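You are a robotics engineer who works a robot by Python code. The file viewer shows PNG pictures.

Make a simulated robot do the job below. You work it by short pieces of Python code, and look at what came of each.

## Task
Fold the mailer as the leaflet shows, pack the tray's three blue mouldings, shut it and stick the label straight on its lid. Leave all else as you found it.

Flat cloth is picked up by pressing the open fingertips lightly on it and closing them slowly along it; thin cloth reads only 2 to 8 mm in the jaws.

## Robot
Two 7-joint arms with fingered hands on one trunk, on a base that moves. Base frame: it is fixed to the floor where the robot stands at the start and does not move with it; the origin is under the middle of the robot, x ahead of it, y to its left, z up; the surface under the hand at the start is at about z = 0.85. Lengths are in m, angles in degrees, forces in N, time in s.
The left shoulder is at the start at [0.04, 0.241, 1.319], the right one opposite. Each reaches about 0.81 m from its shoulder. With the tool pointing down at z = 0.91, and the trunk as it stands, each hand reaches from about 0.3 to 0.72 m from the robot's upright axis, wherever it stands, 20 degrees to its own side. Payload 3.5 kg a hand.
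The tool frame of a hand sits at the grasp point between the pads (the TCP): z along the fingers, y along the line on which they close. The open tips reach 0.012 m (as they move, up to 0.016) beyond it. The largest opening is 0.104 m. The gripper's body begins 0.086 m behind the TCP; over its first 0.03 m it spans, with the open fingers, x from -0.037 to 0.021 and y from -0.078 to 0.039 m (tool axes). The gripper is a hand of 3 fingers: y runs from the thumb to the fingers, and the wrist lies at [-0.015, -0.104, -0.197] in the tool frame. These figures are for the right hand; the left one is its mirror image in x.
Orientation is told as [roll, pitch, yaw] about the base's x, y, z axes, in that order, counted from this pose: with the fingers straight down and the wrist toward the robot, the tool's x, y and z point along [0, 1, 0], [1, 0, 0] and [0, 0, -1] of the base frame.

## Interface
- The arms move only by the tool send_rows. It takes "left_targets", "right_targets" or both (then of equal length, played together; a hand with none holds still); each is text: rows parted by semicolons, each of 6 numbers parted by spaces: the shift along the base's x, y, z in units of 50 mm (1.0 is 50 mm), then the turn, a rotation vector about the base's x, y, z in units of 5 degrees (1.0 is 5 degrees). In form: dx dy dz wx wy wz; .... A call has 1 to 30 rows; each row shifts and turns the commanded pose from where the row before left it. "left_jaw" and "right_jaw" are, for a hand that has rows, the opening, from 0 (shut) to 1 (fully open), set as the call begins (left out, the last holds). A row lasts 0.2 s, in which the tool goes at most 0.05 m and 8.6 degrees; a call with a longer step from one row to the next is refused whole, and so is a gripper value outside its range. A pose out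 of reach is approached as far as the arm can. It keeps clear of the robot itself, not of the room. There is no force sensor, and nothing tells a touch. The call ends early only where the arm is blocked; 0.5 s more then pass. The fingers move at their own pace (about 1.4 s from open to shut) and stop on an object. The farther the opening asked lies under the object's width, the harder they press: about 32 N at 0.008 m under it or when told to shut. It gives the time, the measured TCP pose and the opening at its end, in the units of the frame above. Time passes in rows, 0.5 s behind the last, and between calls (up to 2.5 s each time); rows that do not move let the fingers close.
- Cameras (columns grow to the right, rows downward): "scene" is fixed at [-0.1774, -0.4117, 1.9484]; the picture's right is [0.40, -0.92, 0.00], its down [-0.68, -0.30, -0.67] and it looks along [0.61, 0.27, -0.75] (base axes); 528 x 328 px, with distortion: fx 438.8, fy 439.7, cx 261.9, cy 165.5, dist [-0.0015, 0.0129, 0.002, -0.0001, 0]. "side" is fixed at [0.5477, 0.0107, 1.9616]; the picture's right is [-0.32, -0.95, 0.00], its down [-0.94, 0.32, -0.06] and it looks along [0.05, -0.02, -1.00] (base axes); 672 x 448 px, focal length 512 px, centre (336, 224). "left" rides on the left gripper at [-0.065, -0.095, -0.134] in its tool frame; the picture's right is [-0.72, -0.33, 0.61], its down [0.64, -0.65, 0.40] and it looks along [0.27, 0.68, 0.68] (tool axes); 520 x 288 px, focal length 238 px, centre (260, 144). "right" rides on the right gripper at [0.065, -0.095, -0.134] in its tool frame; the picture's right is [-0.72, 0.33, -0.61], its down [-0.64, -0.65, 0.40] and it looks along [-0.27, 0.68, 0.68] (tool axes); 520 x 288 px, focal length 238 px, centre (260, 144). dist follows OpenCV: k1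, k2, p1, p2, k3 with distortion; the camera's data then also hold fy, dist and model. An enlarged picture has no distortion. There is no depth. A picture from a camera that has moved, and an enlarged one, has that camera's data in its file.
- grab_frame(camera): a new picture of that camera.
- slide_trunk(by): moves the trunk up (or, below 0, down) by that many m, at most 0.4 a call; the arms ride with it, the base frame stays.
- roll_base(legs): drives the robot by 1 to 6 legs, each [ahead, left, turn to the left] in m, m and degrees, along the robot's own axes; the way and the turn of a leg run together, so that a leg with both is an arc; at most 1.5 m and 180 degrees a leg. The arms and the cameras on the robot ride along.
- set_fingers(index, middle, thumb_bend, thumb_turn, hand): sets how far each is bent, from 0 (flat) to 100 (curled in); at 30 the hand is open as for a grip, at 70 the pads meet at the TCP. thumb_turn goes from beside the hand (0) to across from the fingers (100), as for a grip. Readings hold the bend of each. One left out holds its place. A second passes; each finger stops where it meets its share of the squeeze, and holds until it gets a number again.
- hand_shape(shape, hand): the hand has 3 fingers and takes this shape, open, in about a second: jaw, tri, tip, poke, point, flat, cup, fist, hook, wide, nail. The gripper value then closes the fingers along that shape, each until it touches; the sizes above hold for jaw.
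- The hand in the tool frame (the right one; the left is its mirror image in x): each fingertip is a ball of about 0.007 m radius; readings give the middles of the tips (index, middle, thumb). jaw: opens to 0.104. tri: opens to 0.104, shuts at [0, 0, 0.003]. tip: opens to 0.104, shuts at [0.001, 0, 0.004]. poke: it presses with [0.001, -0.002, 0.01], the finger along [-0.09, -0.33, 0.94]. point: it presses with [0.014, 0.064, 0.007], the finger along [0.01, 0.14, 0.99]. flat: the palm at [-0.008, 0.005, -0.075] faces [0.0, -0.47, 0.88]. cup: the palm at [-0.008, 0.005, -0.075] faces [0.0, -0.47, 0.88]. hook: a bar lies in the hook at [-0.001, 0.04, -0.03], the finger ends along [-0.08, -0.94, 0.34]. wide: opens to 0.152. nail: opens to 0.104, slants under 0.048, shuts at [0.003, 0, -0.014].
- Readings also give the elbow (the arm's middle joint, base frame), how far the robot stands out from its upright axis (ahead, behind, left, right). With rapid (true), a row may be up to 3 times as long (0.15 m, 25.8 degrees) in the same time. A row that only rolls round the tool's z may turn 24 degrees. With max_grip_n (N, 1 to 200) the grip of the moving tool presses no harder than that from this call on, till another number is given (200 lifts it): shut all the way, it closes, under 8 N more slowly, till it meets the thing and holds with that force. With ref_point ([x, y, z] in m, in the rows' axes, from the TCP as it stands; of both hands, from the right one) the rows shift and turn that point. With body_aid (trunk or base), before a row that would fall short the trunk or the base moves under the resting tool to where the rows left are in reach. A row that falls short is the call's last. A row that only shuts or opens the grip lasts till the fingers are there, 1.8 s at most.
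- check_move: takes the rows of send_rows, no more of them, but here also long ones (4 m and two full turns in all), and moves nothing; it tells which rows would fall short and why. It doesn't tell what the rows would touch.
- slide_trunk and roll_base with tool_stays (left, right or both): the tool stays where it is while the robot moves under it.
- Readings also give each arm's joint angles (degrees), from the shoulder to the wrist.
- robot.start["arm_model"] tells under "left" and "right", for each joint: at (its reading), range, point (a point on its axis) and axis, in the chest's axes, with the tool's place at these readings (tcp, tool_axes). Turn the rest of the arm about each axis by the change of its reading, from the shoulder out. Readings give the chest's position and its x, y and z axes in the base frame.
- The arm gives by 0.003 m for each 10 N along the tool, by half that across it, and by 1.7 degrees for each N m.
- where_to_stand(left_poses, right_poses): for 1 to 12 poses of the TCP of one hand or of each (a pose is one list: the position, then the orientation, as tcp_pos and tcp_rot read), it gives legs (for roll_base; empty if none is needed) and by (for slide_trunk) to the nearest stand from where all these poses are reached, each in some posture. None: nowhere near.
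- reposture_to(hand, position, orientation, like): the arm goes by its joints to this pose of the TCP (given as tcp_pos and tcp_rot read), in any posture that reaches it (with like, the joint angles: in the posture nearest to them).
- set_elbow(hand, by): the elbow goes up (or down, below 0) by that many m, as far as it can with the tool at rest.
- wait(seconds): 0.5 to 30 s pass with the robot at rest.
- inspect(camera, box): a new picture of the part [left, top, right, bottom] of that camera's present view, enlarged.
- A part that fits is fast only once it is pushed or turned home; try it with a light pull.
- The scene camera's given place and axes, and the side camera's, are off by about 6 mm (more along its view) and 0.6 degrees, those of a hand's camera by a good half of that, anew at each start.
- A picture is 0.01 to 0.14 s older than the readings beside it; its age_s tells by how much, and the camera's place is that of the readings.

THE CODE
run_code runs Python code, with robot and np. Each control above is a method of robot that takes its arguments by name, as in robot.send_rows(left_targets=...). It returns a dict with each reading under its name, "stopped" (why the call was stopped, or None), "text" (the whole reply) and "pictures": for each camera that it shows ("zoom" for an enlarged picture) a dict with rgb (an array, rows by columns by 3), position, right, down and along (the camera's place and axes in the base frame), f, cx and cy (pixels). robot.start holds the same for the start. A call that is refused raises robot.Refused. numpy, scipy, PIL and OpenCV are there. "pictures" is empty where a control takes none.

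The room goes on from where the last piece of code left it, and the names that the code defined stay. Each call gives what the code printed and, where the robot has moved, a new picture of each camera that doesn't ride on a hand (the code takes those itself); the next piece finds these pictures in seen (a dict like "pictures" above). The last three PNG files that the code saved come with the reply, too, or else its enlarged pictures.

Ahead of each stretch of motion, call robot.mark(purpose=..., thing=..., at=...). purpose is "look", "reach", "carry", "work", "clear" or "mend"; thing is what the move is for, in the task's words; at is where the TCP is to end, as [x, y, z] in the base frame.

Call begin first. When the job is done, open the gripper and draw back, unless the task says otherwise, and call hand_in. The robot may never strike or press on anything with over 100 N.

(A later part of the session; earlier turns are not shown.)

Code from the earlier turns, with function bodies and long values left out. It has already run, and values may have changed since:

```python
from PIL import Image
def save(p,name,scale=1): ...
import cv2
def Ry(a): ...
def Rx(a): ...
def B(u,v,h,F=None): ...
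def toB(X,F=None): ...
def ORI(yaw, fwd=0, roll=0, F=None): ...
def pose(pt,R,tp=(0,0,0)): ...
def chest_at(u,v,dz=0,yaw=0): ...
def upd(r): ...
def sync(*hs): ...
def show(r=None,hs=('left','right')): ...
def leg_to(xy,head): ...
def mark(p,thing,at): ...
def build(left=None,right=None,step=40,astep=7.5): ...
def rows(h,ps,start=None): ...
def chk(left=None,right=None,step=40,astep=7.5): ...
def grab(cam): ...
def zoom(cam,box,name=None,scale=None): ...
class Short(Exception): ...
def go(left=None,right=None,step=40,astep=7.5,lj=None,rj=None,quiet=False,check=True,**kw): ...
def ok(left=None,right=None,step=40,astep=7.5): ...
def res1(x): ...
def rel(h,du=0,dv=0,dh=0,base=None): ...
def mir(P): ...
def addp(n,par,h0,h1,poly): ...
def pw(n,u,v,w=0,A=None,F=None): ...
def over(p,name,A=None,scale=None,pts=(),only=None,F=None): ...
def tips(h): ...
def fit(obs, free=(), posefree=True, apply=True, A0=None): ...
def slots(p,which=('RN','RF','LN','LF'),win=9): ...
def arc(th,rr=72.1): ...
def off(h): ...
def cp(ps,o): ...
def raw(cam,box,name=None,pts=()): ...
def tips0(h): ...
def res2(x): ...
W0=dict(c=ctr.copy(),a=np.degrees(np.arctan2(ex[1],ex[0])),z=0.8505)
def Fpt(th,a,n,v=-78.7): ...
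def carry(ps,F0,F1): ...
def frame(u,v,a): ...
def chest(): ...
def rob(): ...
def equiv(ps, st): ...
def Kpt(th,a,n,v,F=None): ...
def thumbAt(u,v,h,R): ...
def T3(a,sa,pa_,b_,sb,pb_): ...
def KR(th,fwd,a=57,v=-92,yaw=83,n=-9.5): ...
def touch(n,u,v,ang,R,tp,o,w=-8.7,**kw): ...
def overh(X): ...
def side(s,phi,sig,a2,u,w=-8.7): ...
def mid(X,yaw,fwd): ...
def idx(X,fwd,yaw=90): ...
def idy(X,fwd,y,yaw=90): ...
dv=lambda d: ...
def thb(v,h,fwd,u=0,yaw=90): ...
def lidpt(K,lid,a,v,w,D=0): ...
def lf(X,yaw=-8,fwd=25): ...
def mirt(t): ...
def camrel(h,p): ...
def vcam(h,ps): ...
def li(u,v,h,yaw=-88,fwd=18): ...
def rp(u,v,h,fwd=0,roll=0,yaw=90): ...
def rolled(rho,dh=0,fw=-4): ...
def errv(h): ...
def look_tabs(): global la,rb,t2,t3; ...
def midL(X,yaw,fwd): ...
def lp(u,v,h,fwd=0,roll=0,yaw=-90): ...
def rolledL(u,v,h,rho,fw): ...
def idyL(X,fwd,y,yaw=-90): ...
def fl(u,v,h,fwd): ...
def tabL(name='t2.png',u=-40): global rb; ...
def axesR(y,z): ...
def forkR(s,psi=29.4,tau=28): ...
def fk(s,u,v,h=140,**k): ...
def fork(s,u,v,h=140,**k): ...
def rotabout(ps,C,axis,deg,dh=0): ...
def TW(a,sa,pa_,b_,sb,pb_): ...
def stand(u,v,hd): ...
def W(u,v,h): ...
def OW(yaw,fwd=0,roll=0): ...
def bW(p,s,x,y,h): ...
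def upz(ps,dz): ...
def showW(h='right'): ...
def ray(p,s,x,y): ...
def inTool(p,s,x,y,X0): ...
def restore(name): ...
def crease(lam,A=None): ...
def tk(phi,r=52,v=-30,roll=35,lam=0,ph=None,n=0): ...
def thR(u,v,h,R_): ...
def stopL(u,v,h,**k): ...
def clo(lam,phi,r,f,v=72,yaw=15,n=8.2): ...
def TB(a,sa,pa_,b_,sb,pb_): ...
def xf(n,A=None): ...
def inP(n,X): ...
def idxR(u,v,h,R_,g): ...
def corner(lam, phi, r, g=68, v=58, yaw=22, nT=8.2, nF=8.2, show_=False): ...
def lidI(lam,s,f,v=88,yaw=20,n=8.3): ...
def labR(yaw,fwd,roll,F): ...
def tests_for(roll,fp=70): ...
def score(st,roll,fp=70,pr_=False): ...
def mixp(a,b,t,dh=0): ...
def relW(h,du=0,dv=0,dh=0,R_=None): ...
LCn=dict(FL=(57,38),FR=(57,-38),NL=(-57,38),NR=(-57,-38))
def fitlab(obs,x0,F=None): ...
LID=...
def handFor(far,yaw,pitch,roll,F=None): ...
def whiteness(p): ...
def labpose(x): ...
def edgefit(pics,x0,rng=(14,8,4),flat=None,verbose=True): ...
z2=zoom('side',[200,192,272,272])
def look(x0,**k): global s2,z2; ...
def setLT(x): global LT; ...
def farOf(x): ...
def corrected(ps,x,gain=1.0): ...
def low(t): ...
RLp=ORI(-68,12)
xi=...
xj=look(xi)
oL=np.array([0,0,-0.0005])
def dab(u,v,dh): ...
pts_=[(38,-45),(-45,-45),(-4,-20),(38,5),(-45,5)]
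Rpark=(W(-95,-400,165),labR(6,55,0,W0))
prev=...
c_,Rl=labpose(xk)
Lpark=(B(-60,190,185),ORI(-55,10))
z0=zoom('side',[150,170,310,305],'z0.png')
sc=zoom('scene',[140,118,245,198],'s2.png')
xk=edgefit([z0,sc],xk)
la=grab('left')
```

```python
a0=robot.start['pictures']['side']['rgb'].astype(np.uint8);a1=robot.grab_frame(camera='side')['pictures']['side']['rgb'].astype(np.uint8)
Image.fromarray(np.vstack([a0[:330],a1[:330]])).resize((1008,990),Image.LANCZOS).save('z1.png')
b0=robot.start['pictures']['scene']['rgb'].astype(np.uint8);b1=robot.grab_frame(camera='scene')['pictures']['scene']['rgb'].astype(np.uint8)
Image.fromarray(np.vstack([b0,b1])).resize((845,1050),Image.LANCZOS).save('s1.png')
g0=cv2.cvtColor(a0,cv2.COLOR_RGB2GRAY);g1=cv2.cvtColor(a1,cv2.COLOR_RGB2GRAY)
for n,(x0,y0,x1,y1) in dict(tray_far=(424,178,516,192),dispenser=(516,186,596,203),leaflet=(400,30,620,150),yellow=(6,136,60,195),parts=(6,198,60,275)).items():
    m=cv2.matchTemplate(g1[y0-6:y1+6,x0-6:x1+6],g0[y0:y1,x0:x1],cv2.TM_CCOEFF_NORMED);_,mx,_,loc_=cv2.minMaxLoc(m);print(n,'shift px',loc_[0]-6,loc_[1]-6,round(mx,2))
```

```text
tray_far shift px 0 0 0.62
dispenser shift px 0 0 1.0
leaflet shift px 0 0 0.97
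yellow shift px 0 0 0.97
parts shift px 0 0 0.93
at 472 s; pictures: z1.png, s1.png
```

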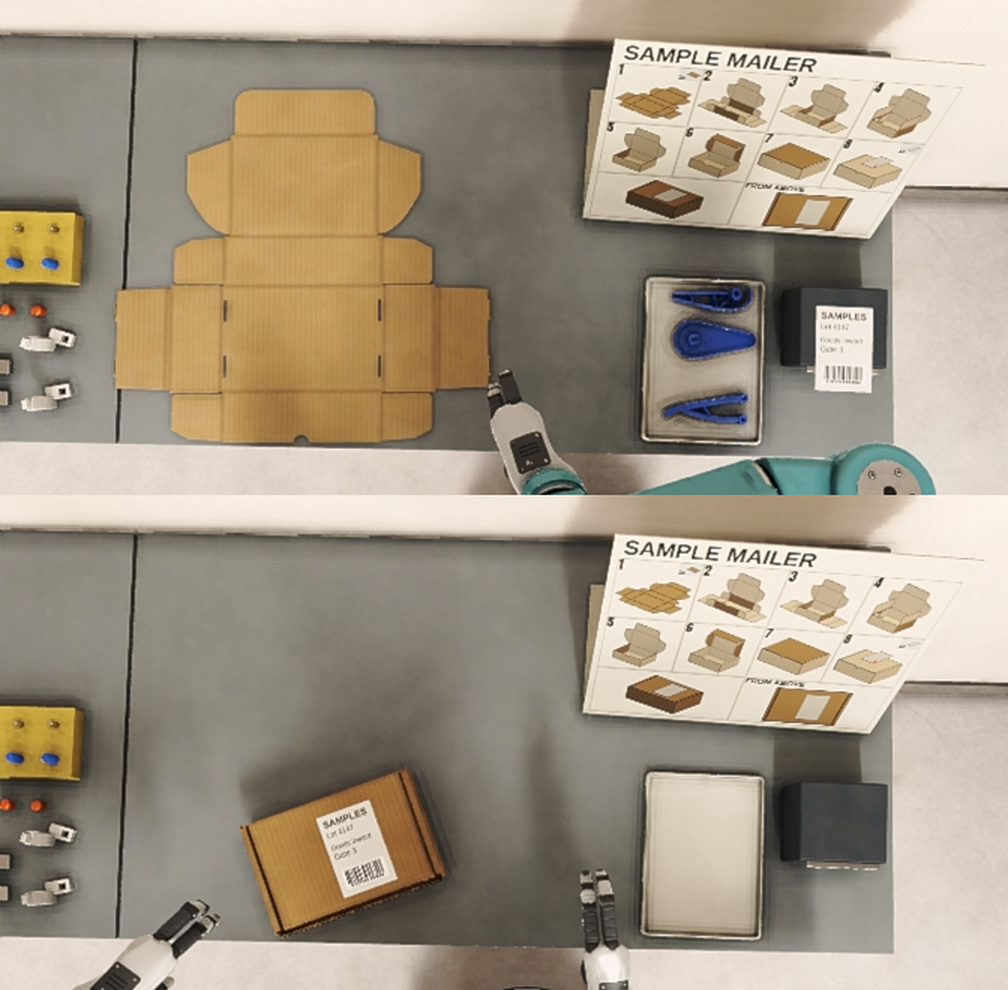

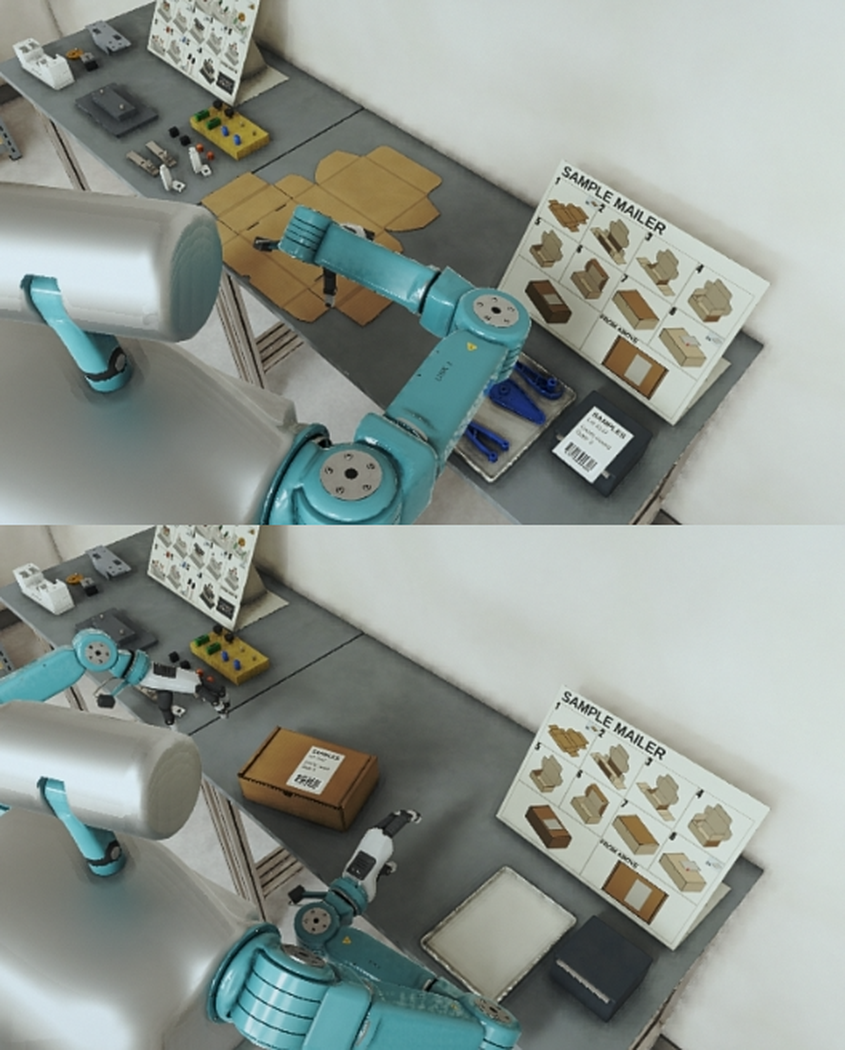

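Request:
hand_in()

```text
Handed in.
```

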